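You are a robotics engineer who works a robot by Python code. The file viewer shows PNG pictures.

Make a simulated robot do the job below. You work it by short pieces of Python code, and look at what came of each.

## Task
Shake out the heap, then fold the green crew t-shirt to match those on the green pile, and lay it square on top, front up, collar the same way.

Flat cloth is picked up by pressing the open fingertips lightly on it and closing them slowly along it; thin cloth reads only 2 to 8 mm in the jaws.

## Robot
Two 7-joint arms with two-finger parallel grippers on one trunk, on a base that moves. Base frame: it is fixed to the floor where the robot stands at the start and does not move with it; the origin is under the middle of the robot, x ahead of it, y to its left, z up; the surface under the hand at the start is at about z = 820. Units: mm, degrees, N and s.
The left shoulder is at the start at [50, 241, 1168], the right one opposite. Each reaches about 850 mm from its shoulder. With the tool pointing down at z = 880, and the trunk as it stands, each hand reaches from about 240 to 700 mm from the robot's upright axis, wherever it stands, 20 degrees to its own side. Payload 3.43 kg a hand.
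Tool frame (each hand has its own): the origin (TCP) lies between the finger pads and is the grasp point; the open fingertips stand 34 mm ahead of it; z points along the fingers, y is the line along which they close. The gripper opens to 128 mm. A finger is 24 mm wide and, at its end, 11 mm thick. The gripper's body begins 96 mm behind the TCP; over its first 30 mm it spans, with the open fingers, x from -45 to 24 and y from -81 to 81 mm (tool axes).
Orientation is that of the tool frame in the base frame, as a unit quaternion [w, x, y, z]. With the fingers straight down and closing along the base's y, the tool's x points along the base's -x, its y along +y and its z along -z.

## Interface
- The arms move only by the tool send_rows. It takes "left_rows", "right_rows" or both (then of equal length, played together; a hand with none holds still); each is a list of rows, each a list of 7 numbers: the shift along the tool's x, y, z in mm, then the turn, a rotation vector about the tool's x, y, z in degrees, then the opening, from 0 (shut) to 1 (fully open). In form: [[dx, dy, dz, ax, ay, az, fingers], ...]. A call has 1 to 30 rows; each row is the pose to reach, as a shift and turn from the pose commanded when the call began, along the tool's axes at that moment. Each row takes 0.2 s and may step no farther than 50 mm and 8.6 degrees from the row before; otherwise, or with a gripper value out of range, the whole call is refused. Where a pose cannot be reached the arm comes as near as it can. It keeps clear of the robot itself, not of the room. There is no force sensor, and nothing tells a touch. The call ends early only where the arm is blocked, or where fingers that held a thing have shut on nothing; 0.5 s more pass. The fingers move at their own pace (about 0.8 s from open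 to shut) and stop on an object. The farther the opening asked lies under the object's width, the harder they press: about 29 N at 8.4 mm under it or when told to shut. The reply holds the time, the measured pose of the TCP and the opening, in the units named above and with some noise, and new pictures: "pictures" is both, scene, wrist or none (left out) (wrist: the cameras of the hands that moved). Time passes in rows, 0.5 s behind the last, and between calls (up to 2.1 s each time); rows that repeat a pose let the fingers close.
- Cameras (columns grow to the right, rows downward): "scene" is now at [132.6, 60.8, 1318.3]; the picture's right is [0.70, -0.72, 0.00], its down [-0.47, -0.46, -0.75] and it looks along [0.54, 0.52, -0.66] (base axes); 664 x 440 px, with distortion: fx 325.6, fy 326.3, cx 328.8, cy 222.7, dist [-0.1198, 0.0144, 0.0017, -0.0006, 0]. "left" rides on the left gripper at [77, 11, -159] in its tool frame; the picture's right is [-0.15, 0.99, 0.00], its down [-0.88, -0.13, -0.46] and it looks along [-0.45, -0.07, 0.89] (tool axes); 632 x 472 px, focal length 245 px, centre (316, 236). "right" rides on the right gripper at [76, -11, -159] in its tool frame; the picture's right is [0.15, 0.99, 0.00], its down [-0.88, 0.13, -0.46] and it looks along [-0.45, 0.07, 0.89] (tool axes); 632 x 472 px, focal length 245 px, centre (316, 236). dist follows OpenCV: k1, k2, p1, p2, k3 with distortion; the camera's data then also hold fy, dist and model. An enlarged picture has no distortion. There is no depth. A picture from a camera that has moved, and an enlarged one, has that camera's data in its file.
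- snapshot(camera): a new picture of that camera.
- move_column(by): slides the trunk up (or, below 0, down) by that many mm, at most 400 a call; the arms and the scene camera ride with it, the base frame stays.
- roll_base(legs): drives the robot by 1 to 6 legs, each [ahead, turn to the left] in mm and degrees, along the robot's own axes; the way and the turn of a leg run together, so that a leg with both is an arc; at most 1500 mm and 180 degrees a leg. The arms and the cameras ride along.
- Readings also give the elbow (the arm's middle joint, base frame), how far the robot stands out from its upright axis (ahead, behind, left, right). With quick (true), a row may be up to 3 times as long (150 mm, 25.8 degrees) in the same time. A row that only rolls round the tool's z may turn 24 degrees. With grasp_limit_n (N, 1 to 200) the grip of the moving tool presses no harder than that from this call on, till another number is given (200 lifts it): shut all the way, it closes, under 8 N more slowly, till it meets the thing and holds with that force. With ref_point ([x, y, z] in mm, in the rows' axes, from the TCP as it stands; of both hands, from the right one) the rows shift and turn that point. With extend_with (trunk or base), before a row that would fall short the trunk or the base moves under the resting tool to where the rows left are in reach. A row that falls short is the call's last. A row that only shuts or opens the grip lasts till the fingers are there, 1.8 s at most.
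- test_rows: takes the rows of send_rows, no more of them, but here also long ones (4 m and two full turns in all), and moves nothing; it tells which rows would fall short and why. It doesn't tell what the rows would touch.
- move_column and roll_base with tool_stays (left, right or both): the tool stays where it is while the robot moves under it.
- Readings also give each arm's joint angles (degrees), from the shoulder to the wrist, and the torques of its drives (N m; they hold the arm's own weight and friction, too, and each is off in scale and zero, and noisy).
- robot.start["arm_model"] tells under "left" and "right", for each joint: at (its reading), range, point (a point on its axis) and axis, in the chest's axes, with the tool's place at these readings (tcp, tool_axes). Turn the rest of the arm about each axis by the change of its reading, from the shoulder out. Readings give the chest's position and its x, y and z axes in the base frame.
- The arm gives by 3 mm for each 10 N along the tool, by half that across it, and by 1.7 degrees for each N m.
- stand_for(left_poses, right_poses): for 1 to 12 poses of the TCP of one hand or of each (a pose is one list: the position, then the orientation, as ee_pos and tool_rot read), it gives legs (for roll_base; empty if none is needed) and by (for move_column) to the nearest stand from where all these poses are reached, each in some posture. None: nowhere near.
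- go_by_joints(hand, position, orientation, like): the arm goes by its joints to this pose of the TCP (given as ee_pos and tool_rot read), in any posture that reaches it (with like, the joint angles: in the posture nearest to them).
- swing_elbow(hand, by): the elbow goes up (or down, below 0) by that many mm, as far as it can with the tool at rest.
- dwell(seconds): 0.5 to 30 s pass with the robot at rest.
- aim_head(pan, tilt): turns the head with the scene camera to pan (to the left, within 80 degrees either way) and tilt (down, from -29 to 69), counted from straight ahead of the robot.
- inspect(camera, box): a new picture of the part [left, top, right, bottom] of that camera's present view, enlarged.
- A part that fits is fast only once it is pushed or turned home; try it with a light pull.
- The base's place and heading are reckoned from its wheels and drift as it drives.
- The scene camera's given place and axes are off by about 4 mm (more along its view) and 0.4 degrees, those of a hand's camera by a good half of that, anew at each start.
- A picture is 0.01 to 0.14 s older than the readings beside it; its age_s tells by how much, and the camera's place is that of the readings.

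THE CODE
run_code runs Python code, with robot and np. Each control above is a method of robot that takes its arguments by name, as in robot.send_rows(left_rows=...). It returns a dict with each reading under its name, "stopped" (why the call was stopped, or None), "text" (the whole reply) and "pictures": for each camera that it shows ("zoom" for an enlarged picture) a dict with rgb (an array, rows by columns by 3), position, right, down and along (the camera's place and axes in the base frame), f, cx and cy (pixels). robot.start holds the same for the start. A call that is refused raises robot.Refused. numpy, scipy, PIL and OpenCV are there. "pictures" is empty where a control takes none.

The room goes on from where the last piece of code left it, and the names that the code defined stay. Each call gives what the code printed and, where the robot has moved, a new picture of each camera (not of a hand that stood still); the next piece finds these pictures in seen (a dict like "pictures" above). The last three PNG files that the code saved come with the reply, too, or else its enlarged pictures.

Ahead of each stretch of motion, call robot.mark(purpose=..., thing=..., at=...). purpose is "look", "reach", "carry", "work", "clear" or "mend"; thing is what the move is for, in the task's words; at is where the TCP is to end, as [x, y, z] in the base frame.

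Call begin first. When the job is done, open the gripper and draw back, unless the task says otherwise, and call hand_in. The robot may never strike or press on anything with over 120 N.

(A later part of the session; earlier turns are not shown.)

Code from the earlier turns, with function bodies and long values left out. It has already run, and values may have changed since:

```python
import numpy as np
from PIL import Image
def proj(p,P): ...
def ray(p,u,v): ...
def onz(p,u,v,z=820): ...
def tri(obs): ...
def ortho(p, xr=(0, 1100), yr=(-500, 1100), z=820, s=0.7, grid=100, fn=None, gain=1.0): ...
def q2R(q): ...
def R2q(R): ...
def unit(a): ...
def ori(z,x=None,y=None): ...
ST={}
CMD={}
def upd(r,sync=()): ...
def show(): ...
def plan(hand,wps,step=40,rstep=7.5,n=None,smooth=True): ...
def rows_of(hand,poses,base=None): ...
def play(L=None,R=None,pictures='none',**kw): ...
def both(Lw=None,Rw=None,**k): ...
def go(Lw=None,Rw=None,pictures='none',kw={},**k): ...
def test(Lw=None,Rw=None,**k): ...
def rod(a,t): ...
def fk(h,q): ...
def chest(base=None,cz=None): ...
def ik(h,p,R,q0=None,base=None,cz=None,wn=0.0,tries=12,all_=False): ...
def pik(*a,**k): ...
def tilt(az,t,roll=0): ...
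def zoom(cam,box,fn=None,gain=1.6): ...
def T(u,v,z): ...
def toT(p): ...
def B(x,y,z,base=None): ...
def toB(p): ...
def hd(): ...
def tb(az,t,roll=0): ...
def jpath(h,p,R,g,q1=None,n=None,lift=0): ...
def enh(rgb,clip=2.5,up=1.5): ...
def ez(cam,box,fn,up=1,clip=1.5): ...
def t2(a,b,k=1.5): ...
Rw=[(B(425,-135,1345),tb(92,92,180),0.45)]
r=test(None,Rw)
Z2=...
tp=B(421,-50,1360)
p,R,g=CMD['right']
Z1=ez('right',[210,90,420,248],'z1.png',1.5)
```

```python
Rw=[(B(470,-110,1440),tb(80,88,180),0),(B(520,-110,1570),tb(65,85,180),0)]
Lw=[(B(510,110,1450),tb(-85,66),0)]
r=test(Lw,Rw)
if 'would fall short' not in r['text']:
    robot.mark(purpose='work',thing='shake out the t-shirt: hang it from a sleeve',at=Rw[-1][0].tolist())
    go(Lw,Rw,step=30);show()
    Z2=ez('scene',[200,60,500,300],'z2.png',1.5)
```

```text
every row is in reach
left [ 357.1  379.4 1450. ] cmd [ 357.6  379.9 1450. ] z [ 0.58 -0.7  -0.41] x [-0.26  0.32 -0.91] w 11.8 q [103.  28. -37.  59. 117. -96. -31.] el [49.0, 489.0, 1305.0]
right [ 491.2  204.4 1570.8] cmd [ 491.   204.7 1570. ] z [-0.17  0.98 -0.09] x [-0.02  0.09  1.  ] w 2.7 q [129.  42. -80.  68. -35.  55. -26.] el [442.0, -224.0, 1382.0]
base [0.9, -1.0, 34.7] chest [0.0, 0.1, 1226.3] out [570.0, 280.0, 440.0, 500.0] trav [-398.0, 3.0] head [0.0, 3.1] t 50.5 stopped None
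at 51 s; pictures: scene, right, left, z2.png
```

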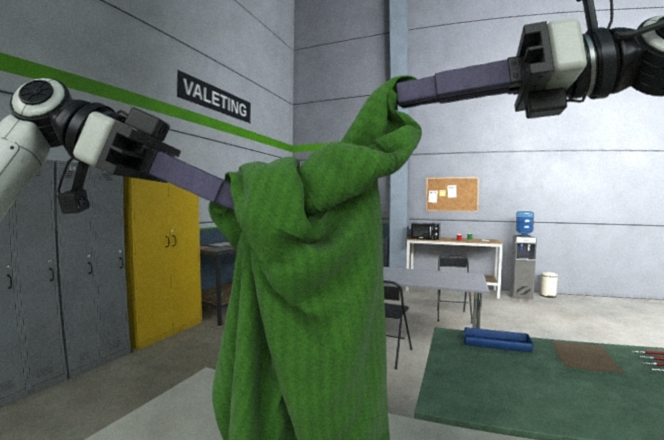

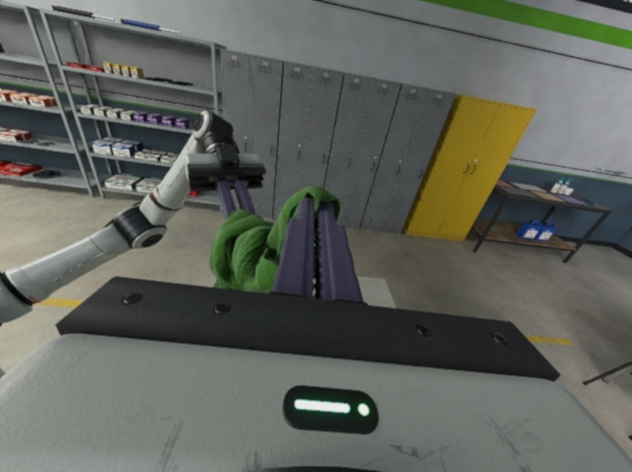

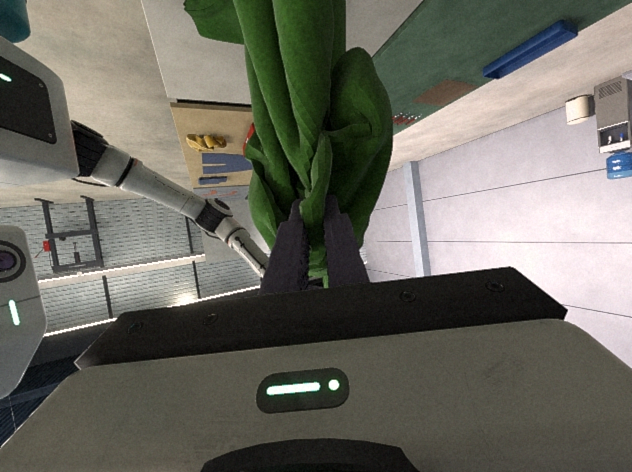

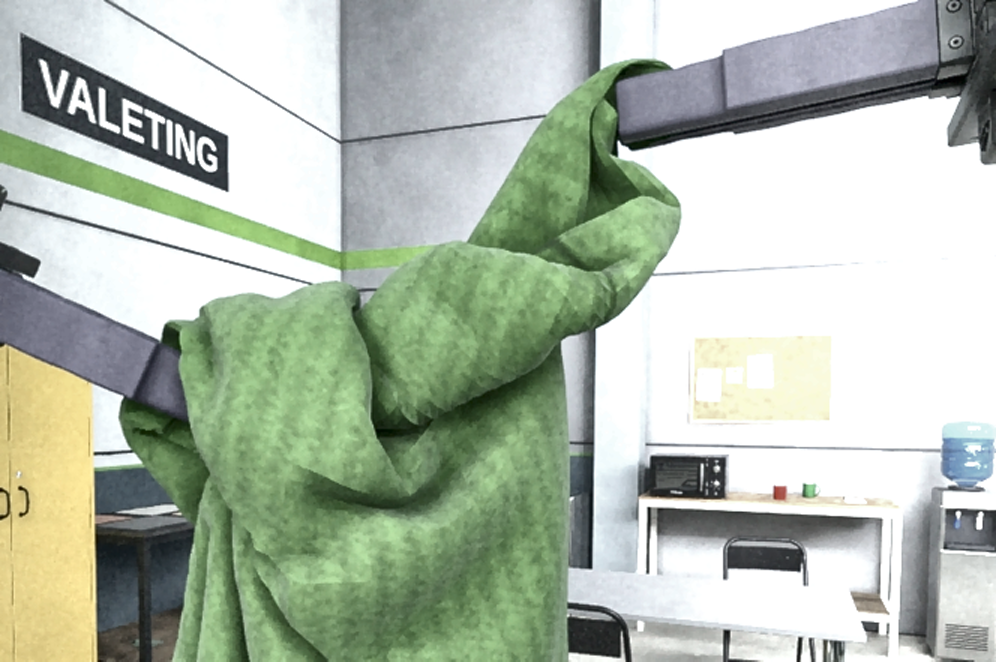

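```python
robot.mark(purpose='work',thing='shake out the t-shirt: let it hang from one hand',at=B(560,-20,1620).tolist())
p,R,g=CMD['left'];play(L=[(p,R,0.35)])
Lw=[(p-R.apply([0,0,1])*70+[0,0,-10],None,0.5),(B(540,330,1330),tb(-80,75),0.7)]
Rw=[(B(530,-100,1580),None,0),(B(570,-20,1620),tb(55,80,180),0)]
r=test(Lw,Rw)
go(Lw,Rw,step=30);upd(robot.dwell(seconds=1.0));show()
```

```text
every row is in reach
left [ 256.9  578.5 1329.6] cmd [ 257.   577.8 1330. ] z [ 0.68 -0.69 -0.26] x [-0.19  0.18 -0.97] w 89.8 q [  85.   48.  -29.   48.  124. -105.  -56.] el [-46.0, 533.0, 1226.0]
right [ 480.7  307.4 1620.4] cmd [ 480.9  307.1 1620. ] z [ 0.01  0.98 -0.17] x [0.   0.17 0.98] w 2.7 q [138.  18. -89.  43. -42.  56. -17.] el [388.0, -119.0, 1450.0]
base [0.9, -0.9, 34.7] chest [0.1, 0.0, 1226.9] out [600.0, 280.0, 600.0, 380.0] trav [-398.0, 3.0] head [0.0, 3.1] t 57.3 stopped None
at 57 s; pictures: scene, right, left
```

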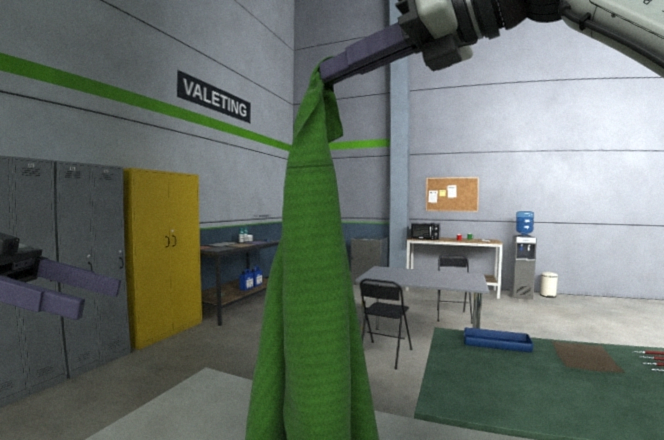

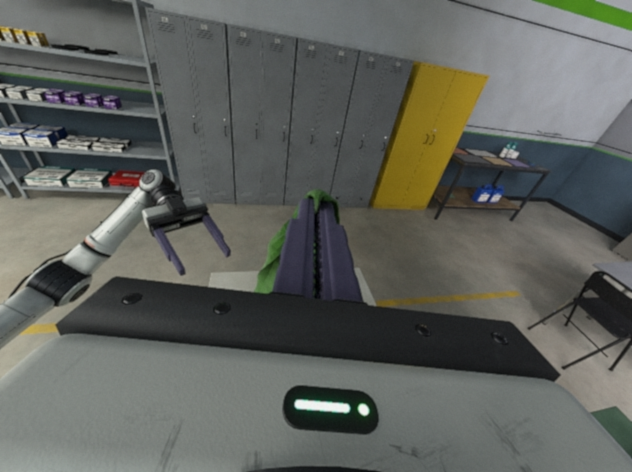

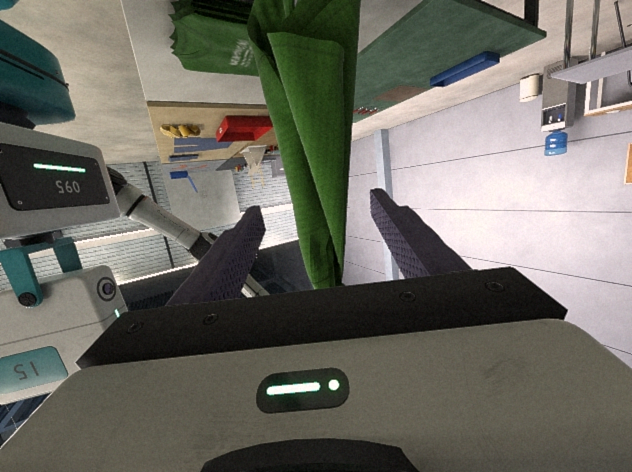

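```python
Z1=ez('scene',[230,50,410,290],'z1.png',1.5)
robot.mark(purpose='look',thing='other sleeve of the t-shirt',at=CMD['left'][0].tolist())
upd(robot.aim_head(pan=0,tilt=26))
Z2=ez('scene',[200,150,440,430],'z2.png',1.5)
Z3=ez('left',[200,0,420,165],'z3.png',1.3)
```

```text
at 62 s; pictures: scene, z1.png, z2.png, z3.png
```

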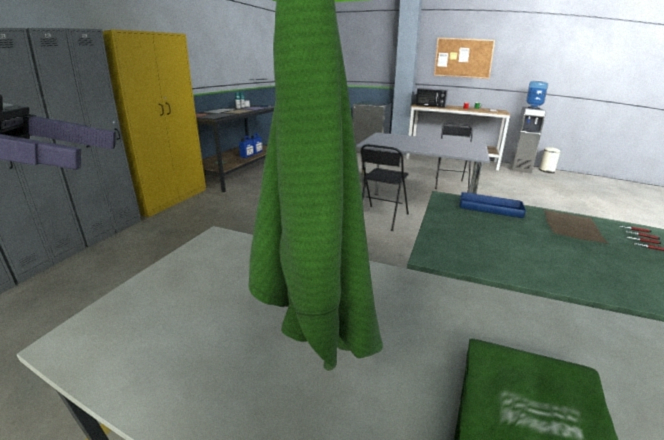

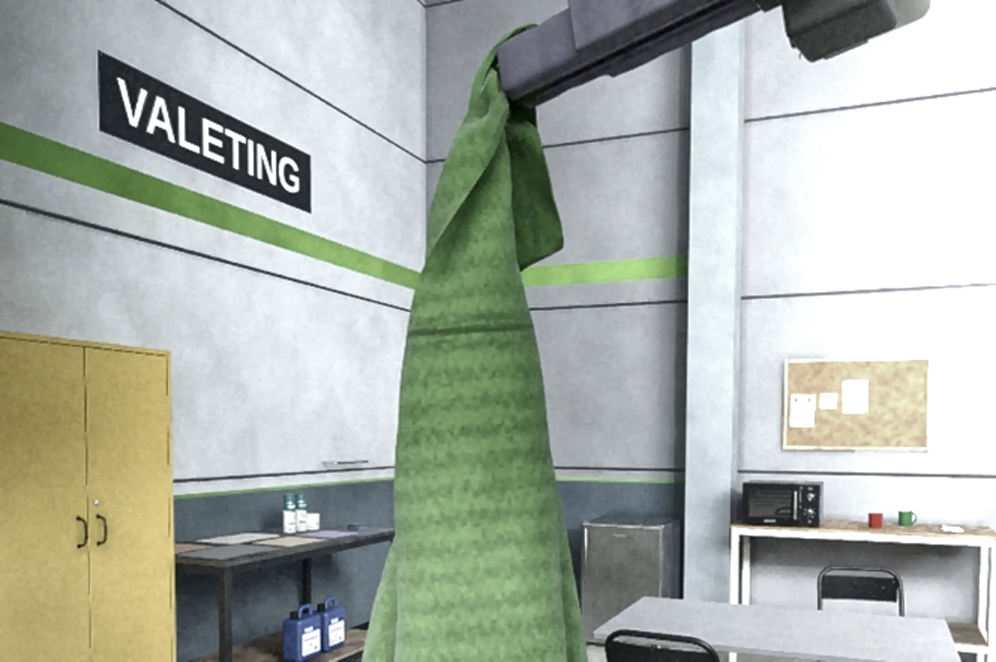

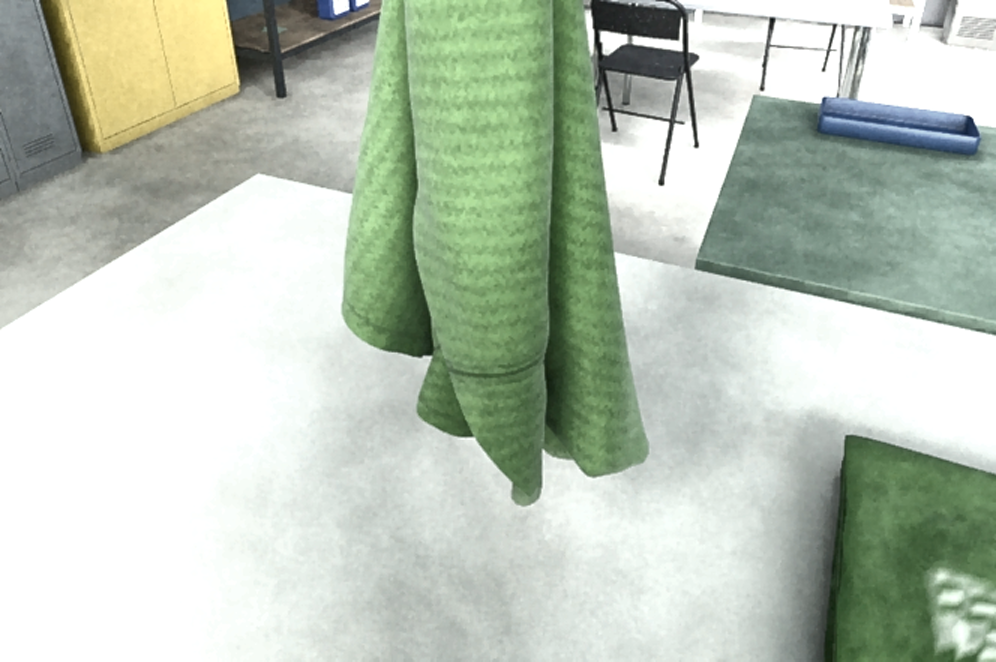

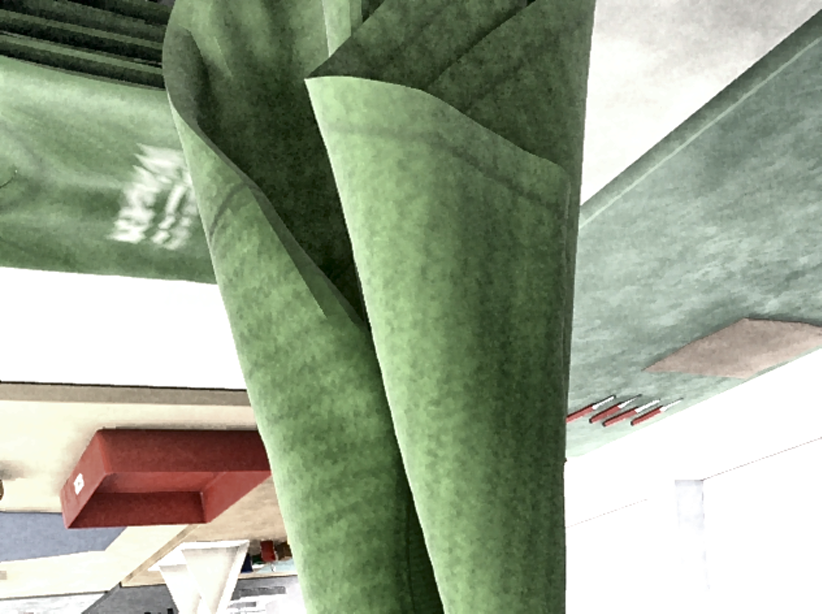

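```python
def P_(p,u,v,k): return (p,u/k,v/k)
def tt(*o):
    X,e=tri(o);print(np.round(toB(X)),np.round(e,1));return X
sB=tt(P_(Z2,446,369,1.5),P_(Z3,213,235,1.3))
sB=tt(P_(Z2,446,369,1.5),P_(Z3,246,183,1.3))
hA=tt(P_(Z2,428,356,1.5),P_(Z3,308,77,1.3))
hA=tt(P_(Z2,345,312,1.5),P_(Z3,308,77,1.3))
Z4=ez('left',[255,110,375,290],'z1.png',1.5)
Z5=ez('scene',[235,250,395,380],'z2.png',1.5)
Z6=ez('left',[235,0,365,110],'z3.png',1.5)
```

```text
[ 514.   48. 1092.] [0.9 0.9]
[ 532.   51. 1075.] [1.6 1.6]
[ 566.   69. 1052.] [5.8 5.8]
[ 563.  125. 1088.] [9.9 9.9]
at 64 s; pictures: z1.png, z2.png, z3.png
```

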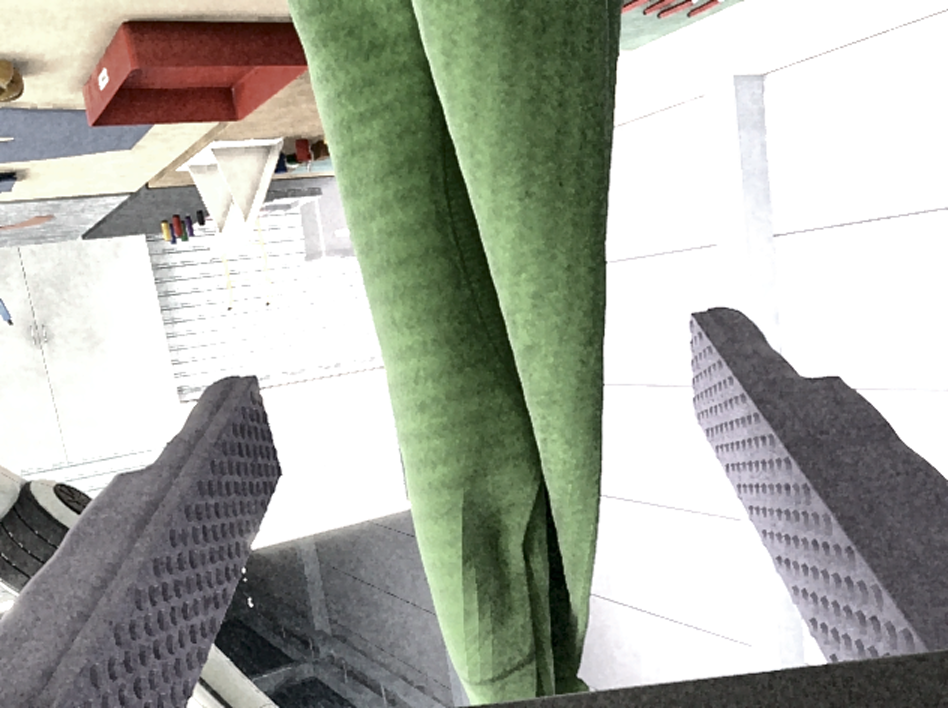

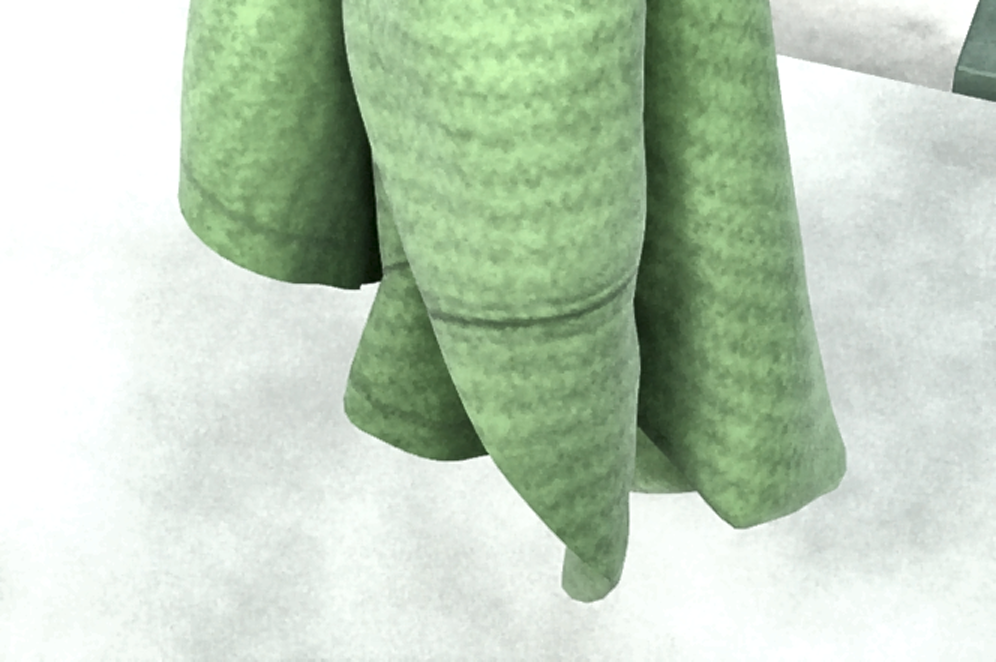

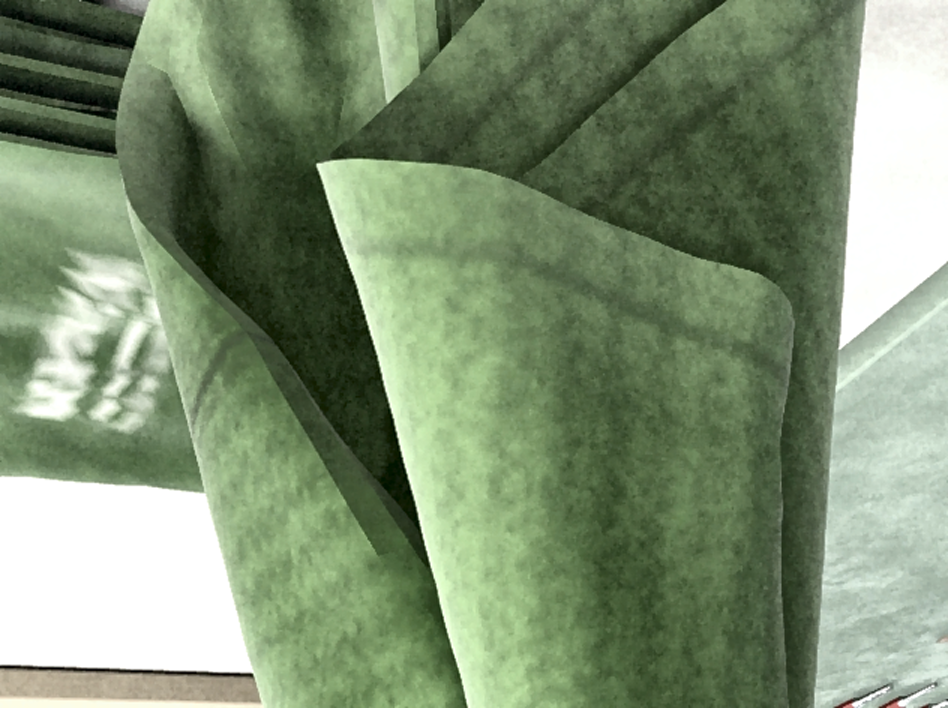

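```python
Lw=[(B(505,215,1085),tb(-78,80),0.5)]
r=test(Lw)
if 'would fall short' not in r['text']:
    robot.mark(purpose='reach',thing='shoulder of the t-shirt',at=B(525,55,1090).tolist())
    go(Lw);show()
    Z4=ez('left',[170,40,470,290],'z1.png',1.5)
    Z5=ez('scene',[215,230,415,380],'z2.png',1.5)
```

```text
every row is in reach
left [ 293.7  464.1 1085.2] cmd [ 293.7  463.3 1085. ] z [ 0.72 -0.67 -0.18] x [-0.13  0.12 -0.98] w 63.8 q [ 31.  52. -20.  89. 131. -70. -72.] el [-139.0, 491.0, 1069.0]
right [ 481.1  308.2 1620. ] cmd [ 480.9  307.1 1620. ] z [ 0.01  0.98 -0.17] x [0.   0.17 0.98] w 2.7 q [138.  18. -89.  43. -42.  56. -17.] el [388.0, -118.0, 1450.0]
base [0.9, -0.9, 34.7] chest [0.1, 0.1, 1226.5] out [600.0, 280.0, 550.0, 380.0] trav [-398.0, 3.0] head [0.0, 25.9] t 66.4 stopped None
at 66 s; pictures: scene, left, z1.png, z2.png
```

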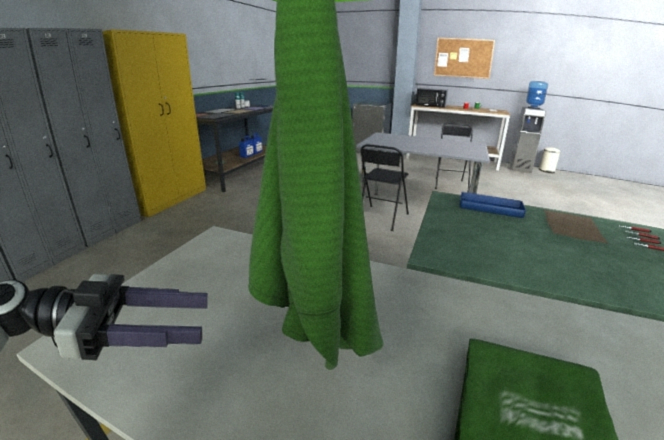

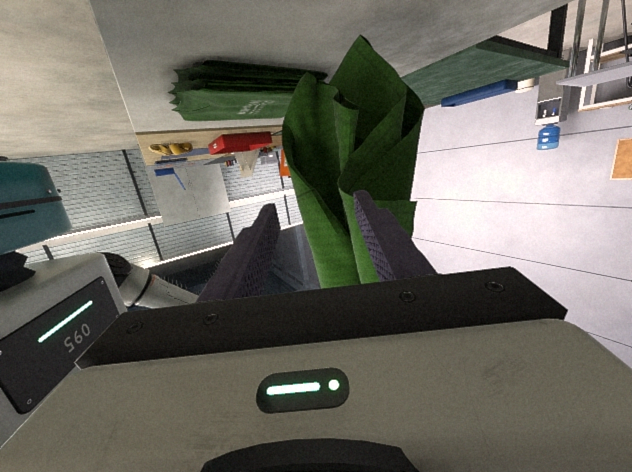

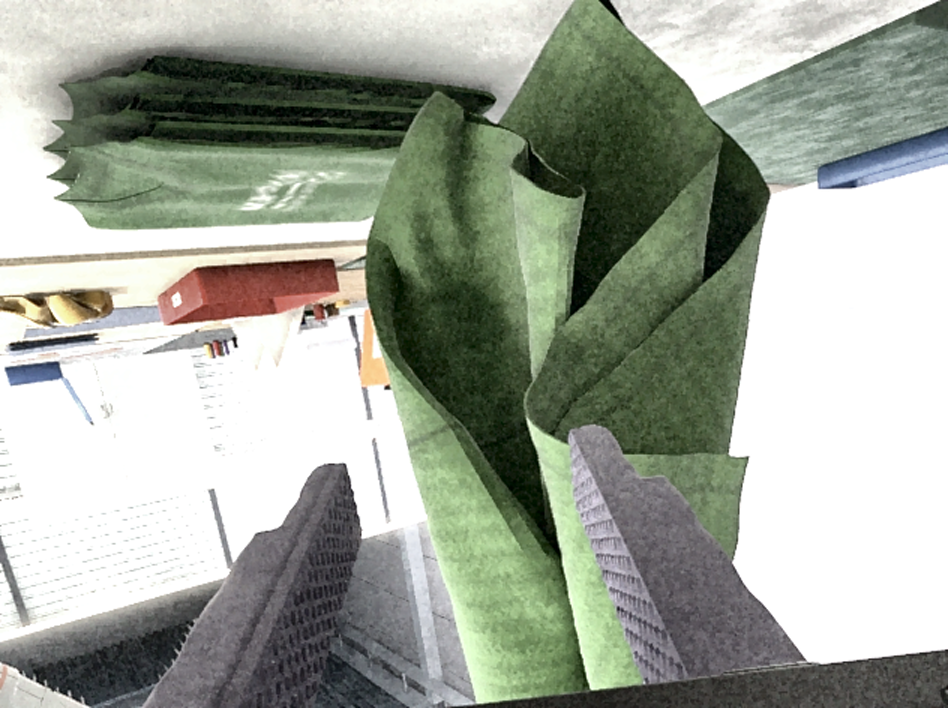

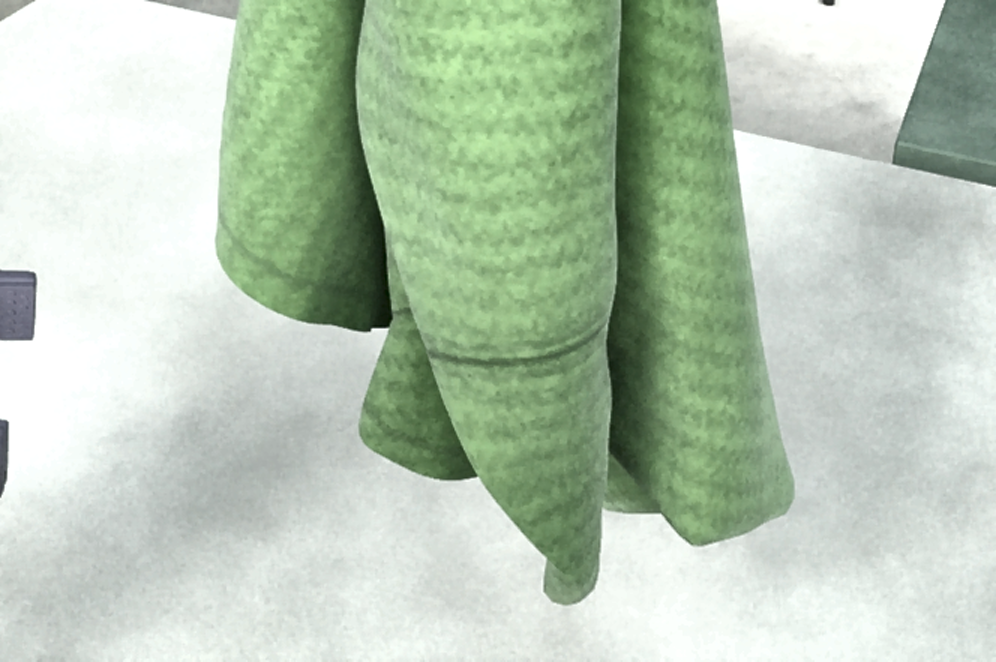

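```python
print('shoulder tip');a=tt(P_(Z4,453,424,1.5),P_(Z6,245,335,1.5))
print('seam silhouette');a=tt(P_(Z4,410,447,1.5),P_(Z6,195,410,1.5),P_(Z5,428,352,1.5))
print('hem fold');a=tt(P_(Z4,526,412,1.5),P_(Z6,320,163,1.5))
print('hem corner');a=tt(P_(Z4,748,458,1.5),P_(Z6,790,300,1.5))
print('edge up');a=tt(P_(Z4,545,535,1.5),P_(Z6,415,540,1.5))
print('sleeve top corner');a=tt(P_(Z4,440,92,1.5),P_(Z5,570,603,1.5))
print('hem B');a=tt(P_(Z4,590,-10,1.5),P_(Z5,695,545,1.5))
print('hem A?');a=tt(P_(Z4,526,412,1.5),P_(Z5,370,330,1.5));a=tt(P_(Z4,526,412,1.5),P_(Z5,220,255,1.5))
```

```text
shoulder tip
[ 531.   45. 1074.] [2.6 2.6]
seam silhouette
[ 513.   43. 1088.] [6.6 2.6 5.2]
hem fold
[ 553.  101. 1069.] [3.1 3.1]
hem corner
[ 654.  102. 1104.] [0.9 0.9]
edge up
[ 565.   66. 1133.] [2.9 2.9]
sleeve top corner
[560.  -2. 919.] [1.6 1.6]
hem B
[661. -64. 850.] [6.9 6.9]
hem A?
[ 561.   72. 1068.] [4. 4.]
[ 560.  122. 1078.] [15.4 15.4]
at 66 s; pictures: none, as the robot has not moved
```

```python
az=-68;d=np.array([np.cos(np.radians(az)),np.sin(np.radians(az))]);c=np.array([-d[1],d[0]])
E=np.array([534,46]);ctr=E+c*(-21)
tip=ctr+d*22;tc=tip-d*34
Rl=tb(az,85)
Lw=[(B(*(tc-d*80),1086),Rl,0.5),(B(*tc,1084),Rl,0.5)]
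robot.mark(purpose='reach',thing='shoulder of the t-shirt',at=Lw[-1][0].tolist())
go(Lw,step=25);show()
Z4=ez('left',[200,90,440,290],'z1.png',1.5)
Z5=ez('scene',[215,230,415,380],'z2.png',1.5)
```

```text
left [ 392.3  329.4 1084.7] cmd [ 392.2  330.  1084. ] z [ 0.83 -0.55 -0.09] x [-0.07  0.05 -1.  ] w 63.8 q [ 32.  42. -37. 107. 109. -35. -53.] el [-96.0, 471.0, 1036.0]
right [ 481.2  308.2 1620. ] cmd [ 480.9  307.1 1620. ] z [ 0.01  0.99 -0.17] x [0.   0.17 0.99] w 2.7 q [138.  18. -89.  43. -42.  56. -17.] el [389.0, -119.0, 1451.0]
base [0.9, -0.9, 34.7] chest [0.1, 0.1, 1227.5] out [600.0, 280.0, 520.0, 380.0] trav [-398.0, 3.0] head [0.0, 25.9] t 68.5 stopped None
at 69 s; pictures: scene, left, z1.png, z2.png
```

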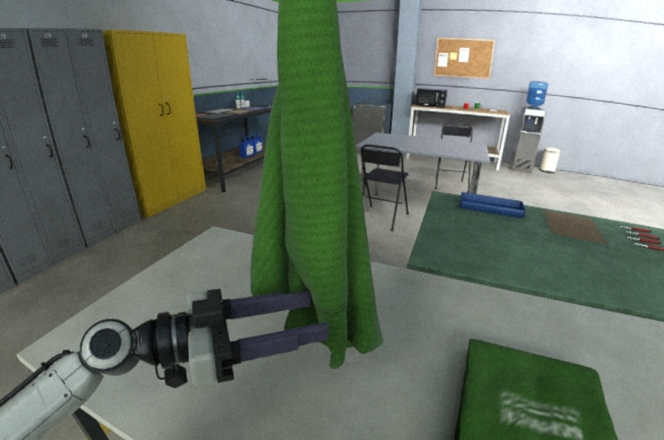

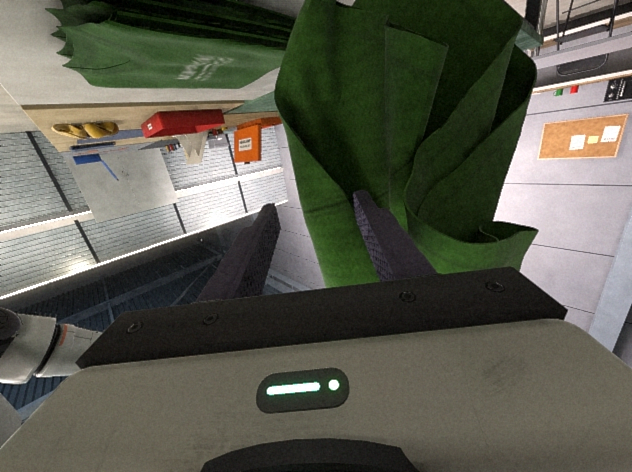

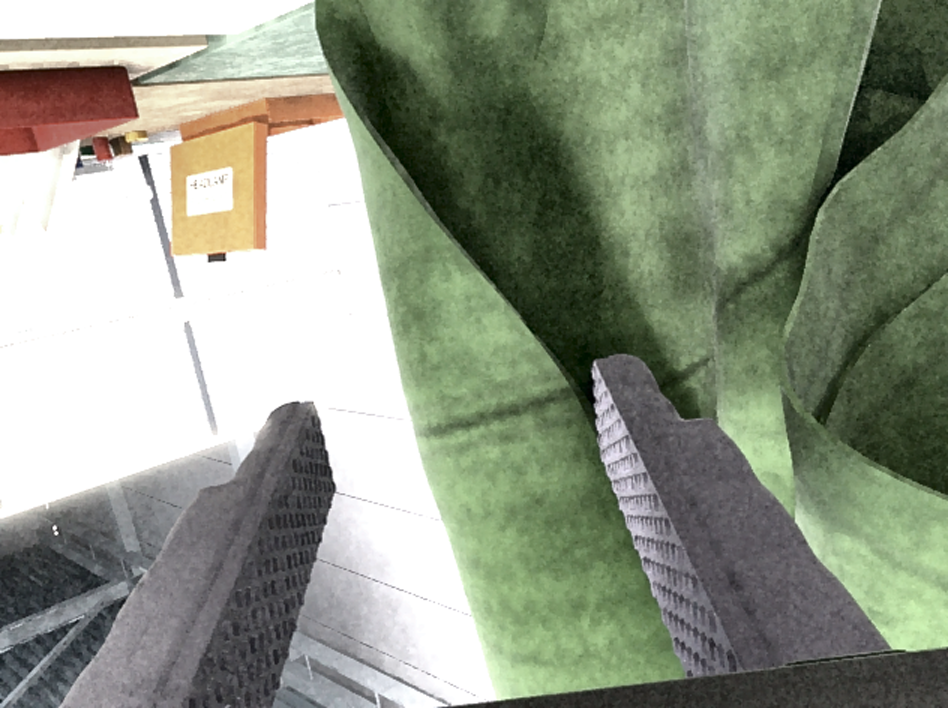

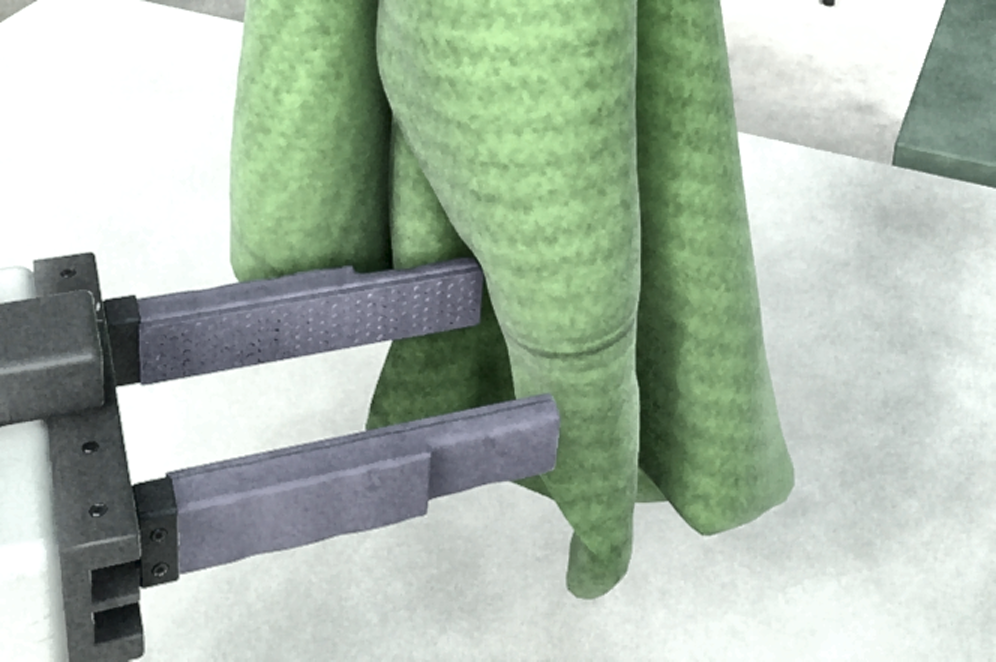

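```python
tc2=tc+c*13
go([(B(*tc2,1080),Rl,0.58)],step=8);upd(robot.dwell(seconds=0.5));show()
Z4=ez('left',[200,90,440,290],'z1.png',1.5)
Z5=ez('scene',[215,230,415,380],'z2.png',1.5)
```

```text
left [ 399.   341.2 1080.9] cmd [ 399.3  340.8 1080. ] z [ 0.83 -0.55 -0.09] x [-0.08  0.05 -1.  ] w 73.8 q [ 33.  41. -36. 104. 111. -37. -56.] el [-90.0, 469.0, 1034.0]
right [ 481.2  308.1 1620. ] cmd [ 480.9  307.1 1620. ] z [ 0.    0.98 -0.17] x [0.   0.17 0.98] w 2.7 q [138.  18. -89.  43. -42.  56. -17.] el [389.0, -119.0, 1451.0]
base [0.9, -0.9, 34.7] chest [0.1, -0.0, 1227.5] out [600.0, 280.0, 510.0, 380.0] trav [-398.0, 3.0] head [0.0, 25.9] t 72.1 stopped None
at 73 s; pictures: scene, left, z1.png, z2.png
```

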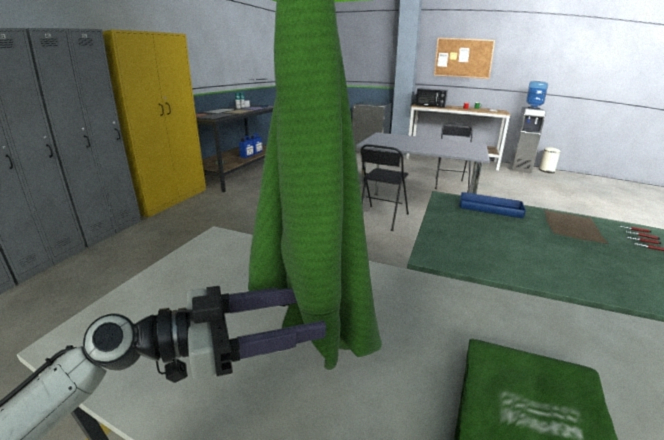

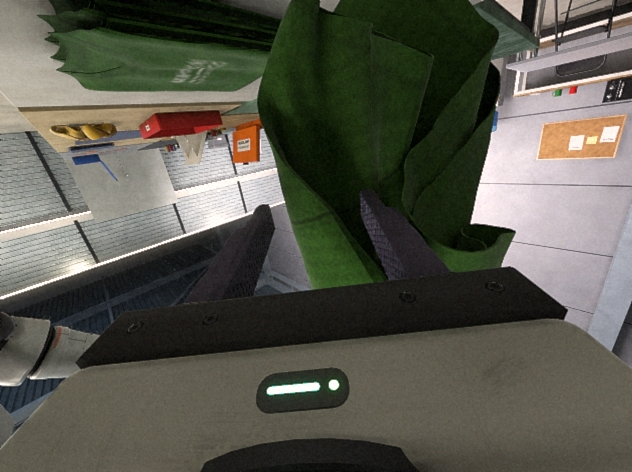

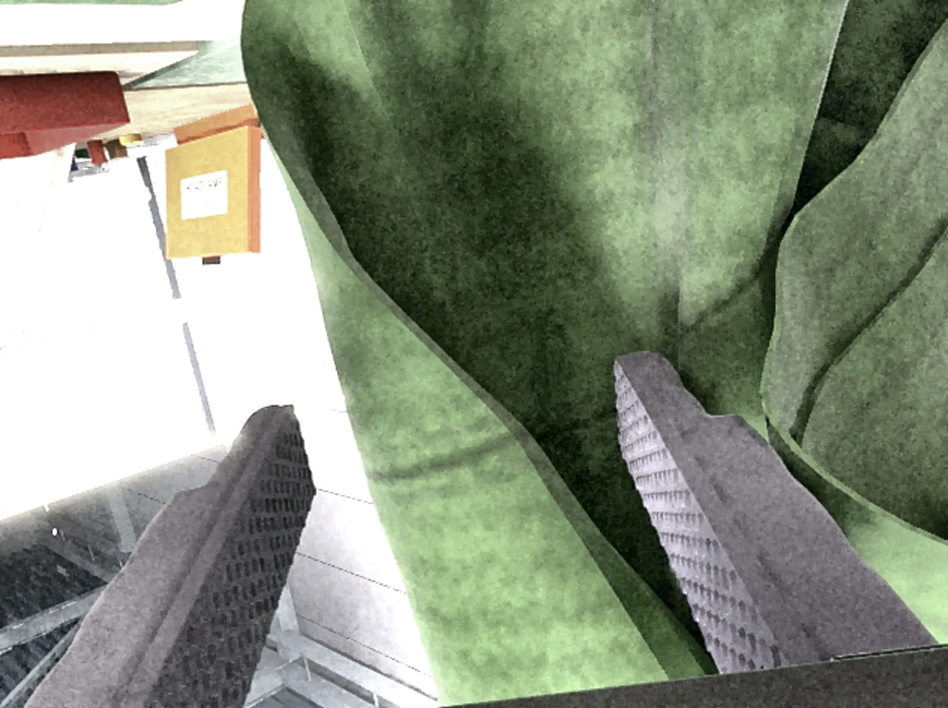

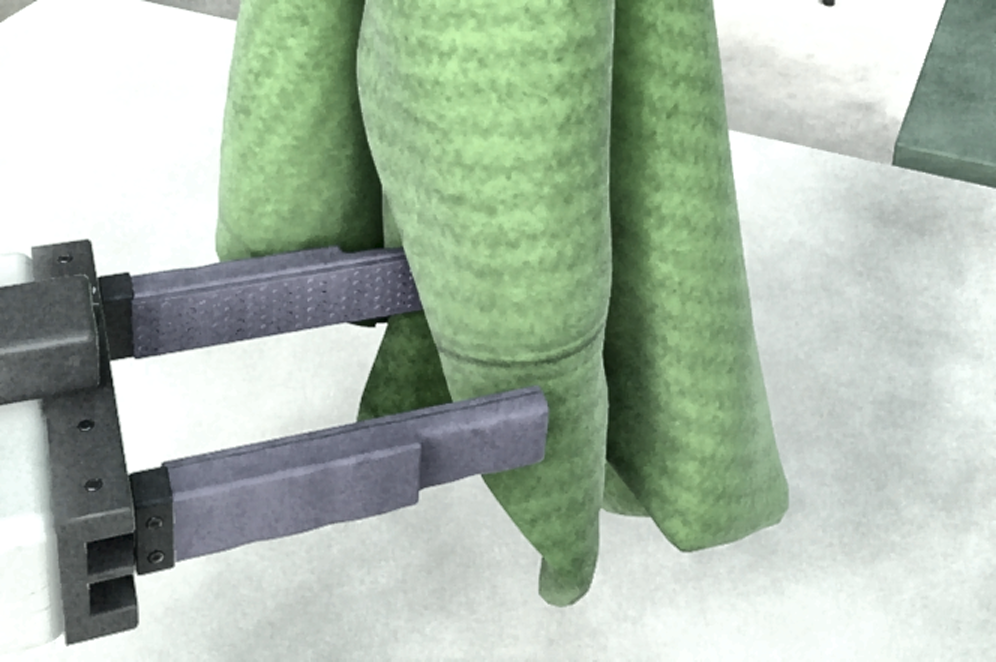

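```python
p,R,g=CMD['left'];pp=B(*(tc2+d*5),1081)
play(L=[(p+(pp-p)*min(1,(i+1)/3),R,x) for i,x in enumerate((0.45,0.3,0.18,0.08,0,0))]);show()
Z4=ez('left',[200,90,440,290],'z1.png',1.5)
Z5=ez('scene',[215,230,415,380],'z2.png',1.5)
```

```text
left [ 403.4  338.5 1081. ] cmd [ 403.5  338.1 1081. ] z [ 0.83 -0.55 -0.09] x [-0.08  0.05 -1.  ] w 3.6 q [ 33.  40. -36. 104. 110. -37. -55.] el [-85.0, 468.0, 1033.0]
right [ 481.1  308.1 1620. ] cmd [ 480.9  307.1 1620. ] z [ 0.    0.98 -0.17] x [0.   0.17 0.98] w 2.7 q [138.  18. -89.  43. -42.  56. -17.] el [389.0, -119.0, 1451.0]
base [0.9, -0.9, 34.7] chest [0.1, -0.0, 1227.5] out [600.0, 280.0, 510.0, 380.0] trav [-398.0, 3.0] head [0.0, 25.9] t 81.0 stopped None
at 81 s; pictures: scene, left, z1.png, z2.png
```

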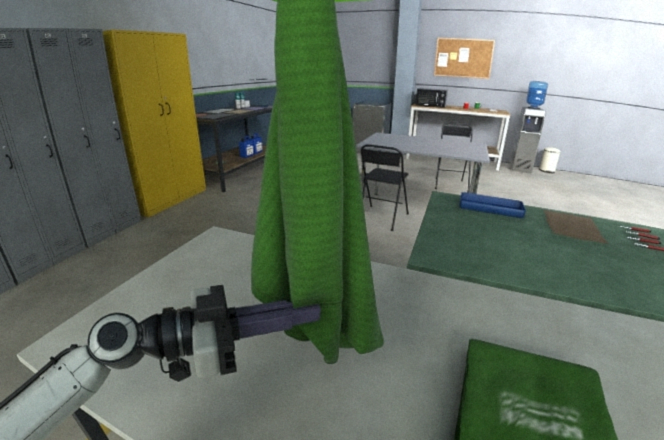

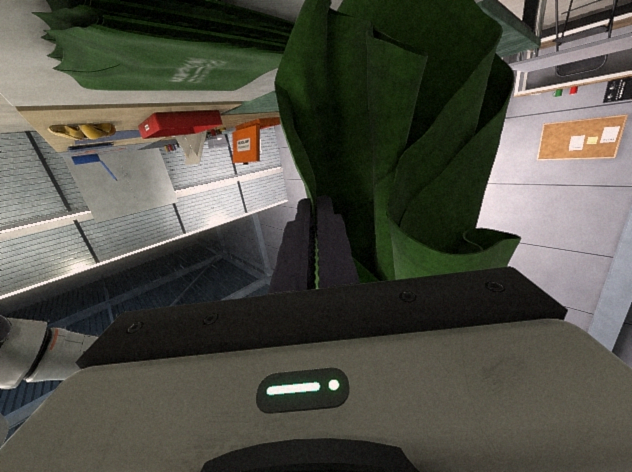

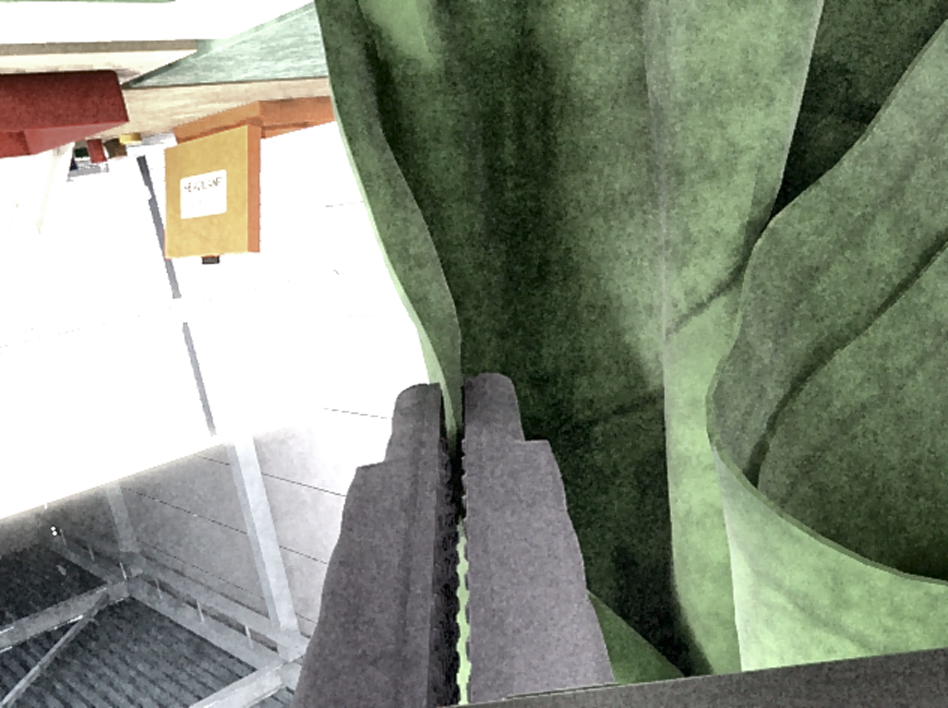

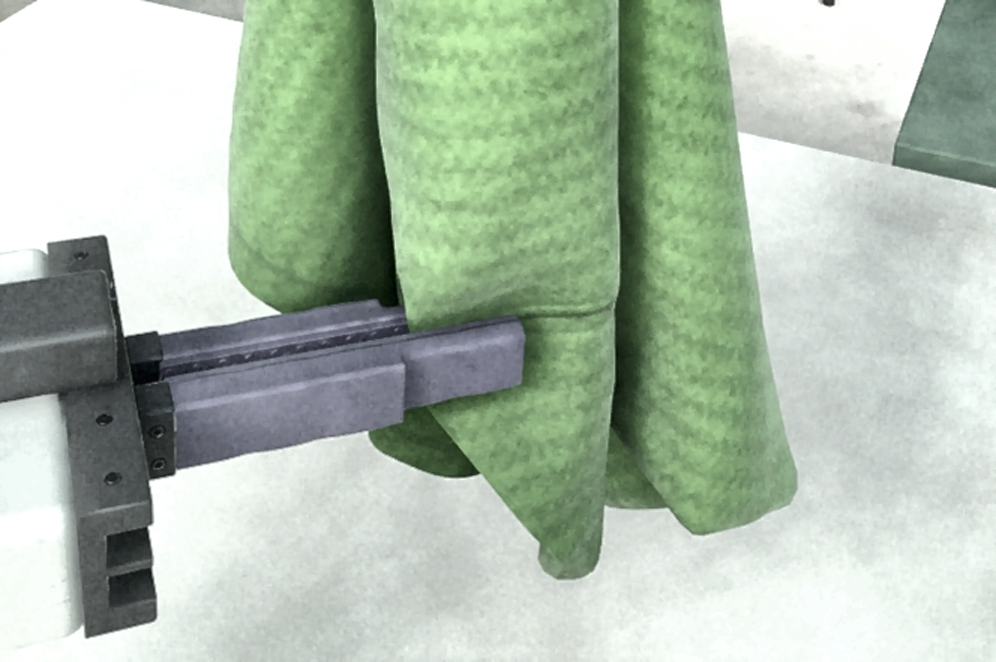

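```python
def Bv(x,y,z):
    a=np.radians(hd());return np.array([x*np.cos(a)-y*np.sin(a),x*np.sin(a)+y*np.cos(a),z])
def ob(z,x=None,y=None): return ori(Bv(*z),x=None if x is None else Bv(*x),y=None if y is None else Bv(*y))
RL1=ob((0.7,-0.55,-0.45),x=(0.6,0.8,0))
RL2=ob((0.45,-0.85,-0.25),x=(0,0,1))
Lw=[(B(530,190,1270),ob((0.55,-0.78,-0.3),x=(0.4,0.5,-0.75)),0),(B(580,225,1520),RL1,0)]
Rw=[(B(575,-150,1600),tb(55,78,180),0),(B(600,-230,1530),tb(50,72,180),0)]
o=ik('left',Lw[1][0],RL1,q0=ST['left_joint angles']);print(o)
print(ik('left',B(600,250,1450),RL2,q0=o[2]))
pik('left',B(600,250,1450),RL2)
r=test(Lw,Rw)
L,R=both(Lw,Rw);print([int(np.linalg.norm(a[0]-b[0])) for a,b in zip(L,R)])
```

```text
(0.0, 29.11666387461915, array([120.86795029,  36.11183287, -54.12242535,  58.29205967,
        94.34330394, -85.88333613, -94.53526413]), array([ -14.74870774,  489.77878045, 1371.07119356]))
(80.9, 9.272582701669307e-10, array([  89.12713661,   46.09626202,  -29.61788829,   86.24618548,
         90.0119523 ,  -71.89820684, -172.        ]), array([ -37.24890103,  531.29277853, 1241.55766639]))
  err 0.0 margin 39 q [112.  46. -68.  52. -45.  76. -42.] elbow [ -44.  518. 1321.]
  err 0.0 margin 11 q [-42. 136.  56.  52.  -1.  69. -60.] elbow [ -75.  489. 1393.]
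  err 0.0 margin 10 q [-56. 133.  86.  52. 154. -71. 131.] elbow [ -65.  509. 1353.]
every row is in reach
[527, 513, 501, 491, 482, 474, 466, 459, 453, 449, 447, 447, 450, 455]
at 81 s; pictures: scene
```

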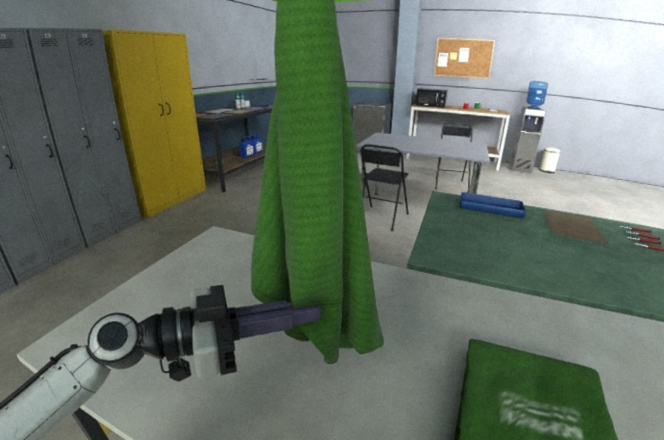

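```python
robot.mark(purpose='work',thing='shake out the t-shirt',at=B(580,245,1540).tolist())
Lw=[(B(530,190,1270),ob((0.55,-0.78,-0.3),x=(0.4,0.5,-0.75)),0),(B(590,260,1560),RL1,0)]
Rw=[(B(575,-150,1600),tb(55,78,180),0),(B(600,-245,1550),tb(50,72,180),0)]
r=test(Lw,Rw)
if 'would fall short' not in r['text']:
    go(Lw,Rw)
    upd(robot.aim_head(pan=0,tilt=14));show()
    print(np.linalg.norm(CMD['left'][0]-CMD['right'][0]))
```

```text
every row is in reach
left [ 338.2  548.4 1560.5] cmd [ 338.   548.7 1560. ] z [ 0.89 -0.05 -0.45] x [ 0.06  1.   -0.01] w 3.5 q [ 127.   26.  -43.   33.   82.  -94. -108.] el [12.0, 452.0, 1411.0]
right [ 633.6  137.8 1550.5] cmd [ 633.7  139.2 1550. ] z [ 0.09  0.95 -0.31] x [0.03 0.31 0.95] w 2.7 q [134.  35. -87.  35. -44.  77. -33.] el [428.0, -192.0, 1411.0]
base [0.9, -0.9, 34.7] chest [0.1, 0.0, 1226.9] out [630.0, 280.0, 440.0, 470.0] trav [-398.0, 3.0] head [0.0, 13.9] t 86.7 stopped None
505.19798099359025
at 87 s; pictures: scene, right, left
```

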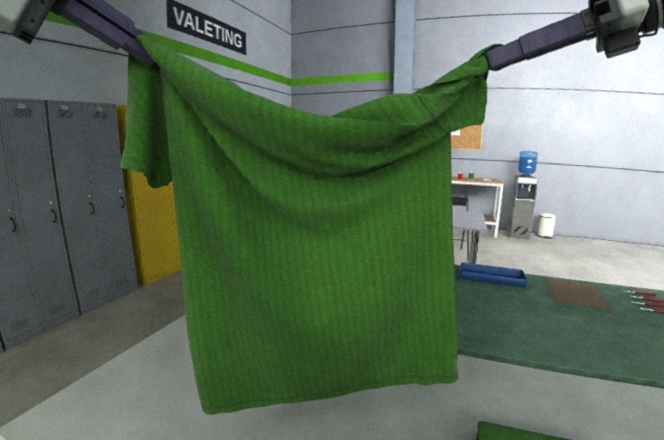

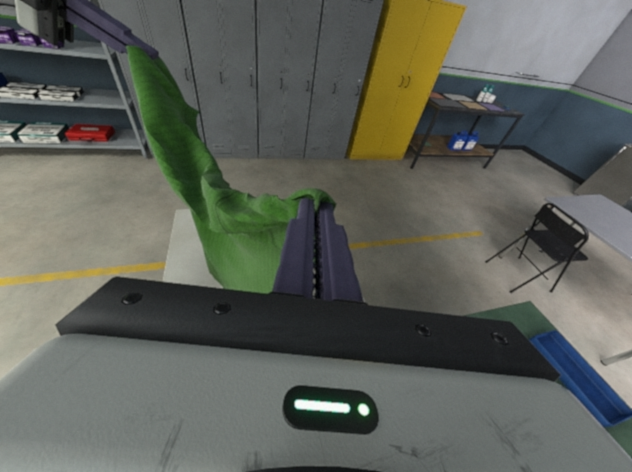

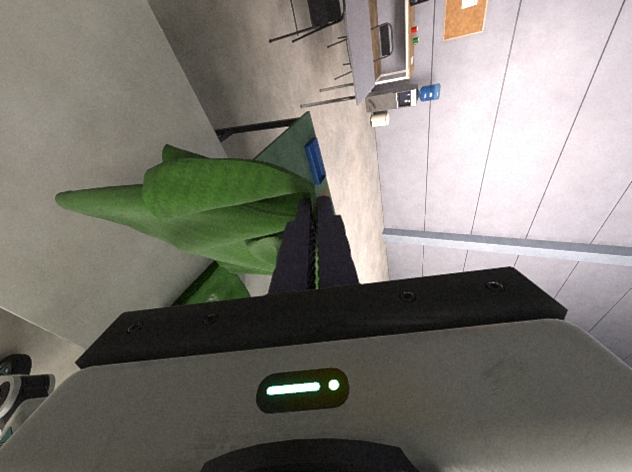

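```python
robot.mark(purpose='work',thing='shake out the t-shirt',at=B(590,280,1555).tolist())
pl,Rl_,_=CMD['left'];pr,Rr_,_=CMD['right']
def sh(dx,dz,w): return (pl+Bv(dx,w,dz),Rl_,0),(pr+Bv(dx,-w,dz),Rr_,0)
seq=[sh(-20,0,15),sh(15,-70,18),sh(15,-70,18),sh(-40,15,18),sh(-40,15,18),sh(15,-70,18),sh(15,-70,18),sh(-40,15,18),sh(-40,15,18),sh(-10,0,18)]
play([a for a,b in seq],[b for a,b in seq],quick=True)
upd(robot.dwell(seconds=1.5));show()
pS=robot.snapshot(camera='scene')['pictures']['scene']
def onplane(p,u,v,p0,n):
    d=ray(p,u,v);return p['position']+d*((p0-p['position'])@n)/(d@n)
Image.fromarray(enh(pS['rgb'],1.5,1.8)).save('z1.png')
```

```text
left [ 320.4  558.6 1559.9] cmd [ 319.5  557.8 1560. ] z [ 0.89 -0.05 -0.45] x [ 0.06  1.   -0.01] w 3.5 q [ 128.   28.  -42.   34.   83.  -96. -109.] el [3.0, 458.0, 1409.0]
right [ 637.   118.5 1549.9] cmd [ 635.7  118.8 1550. ] z [ 0.09  0.95 -0.31] x [0.03 0.31 0.95] w 2.7 q [135.  37. -89.  35. -42.  79. -34.] el [427.0, -203.0, 1410.0]
base [0.9, -0.9, 34.7] chest [0.1, 0.1, 1226.7] out [620.0, 280.0, 450.0, 490.0] trav [-398.0, 3.0] head [0.0, 13.9] t 91.8 stopped None
at 92 s; pictures: scene, right, left, z1.png
```

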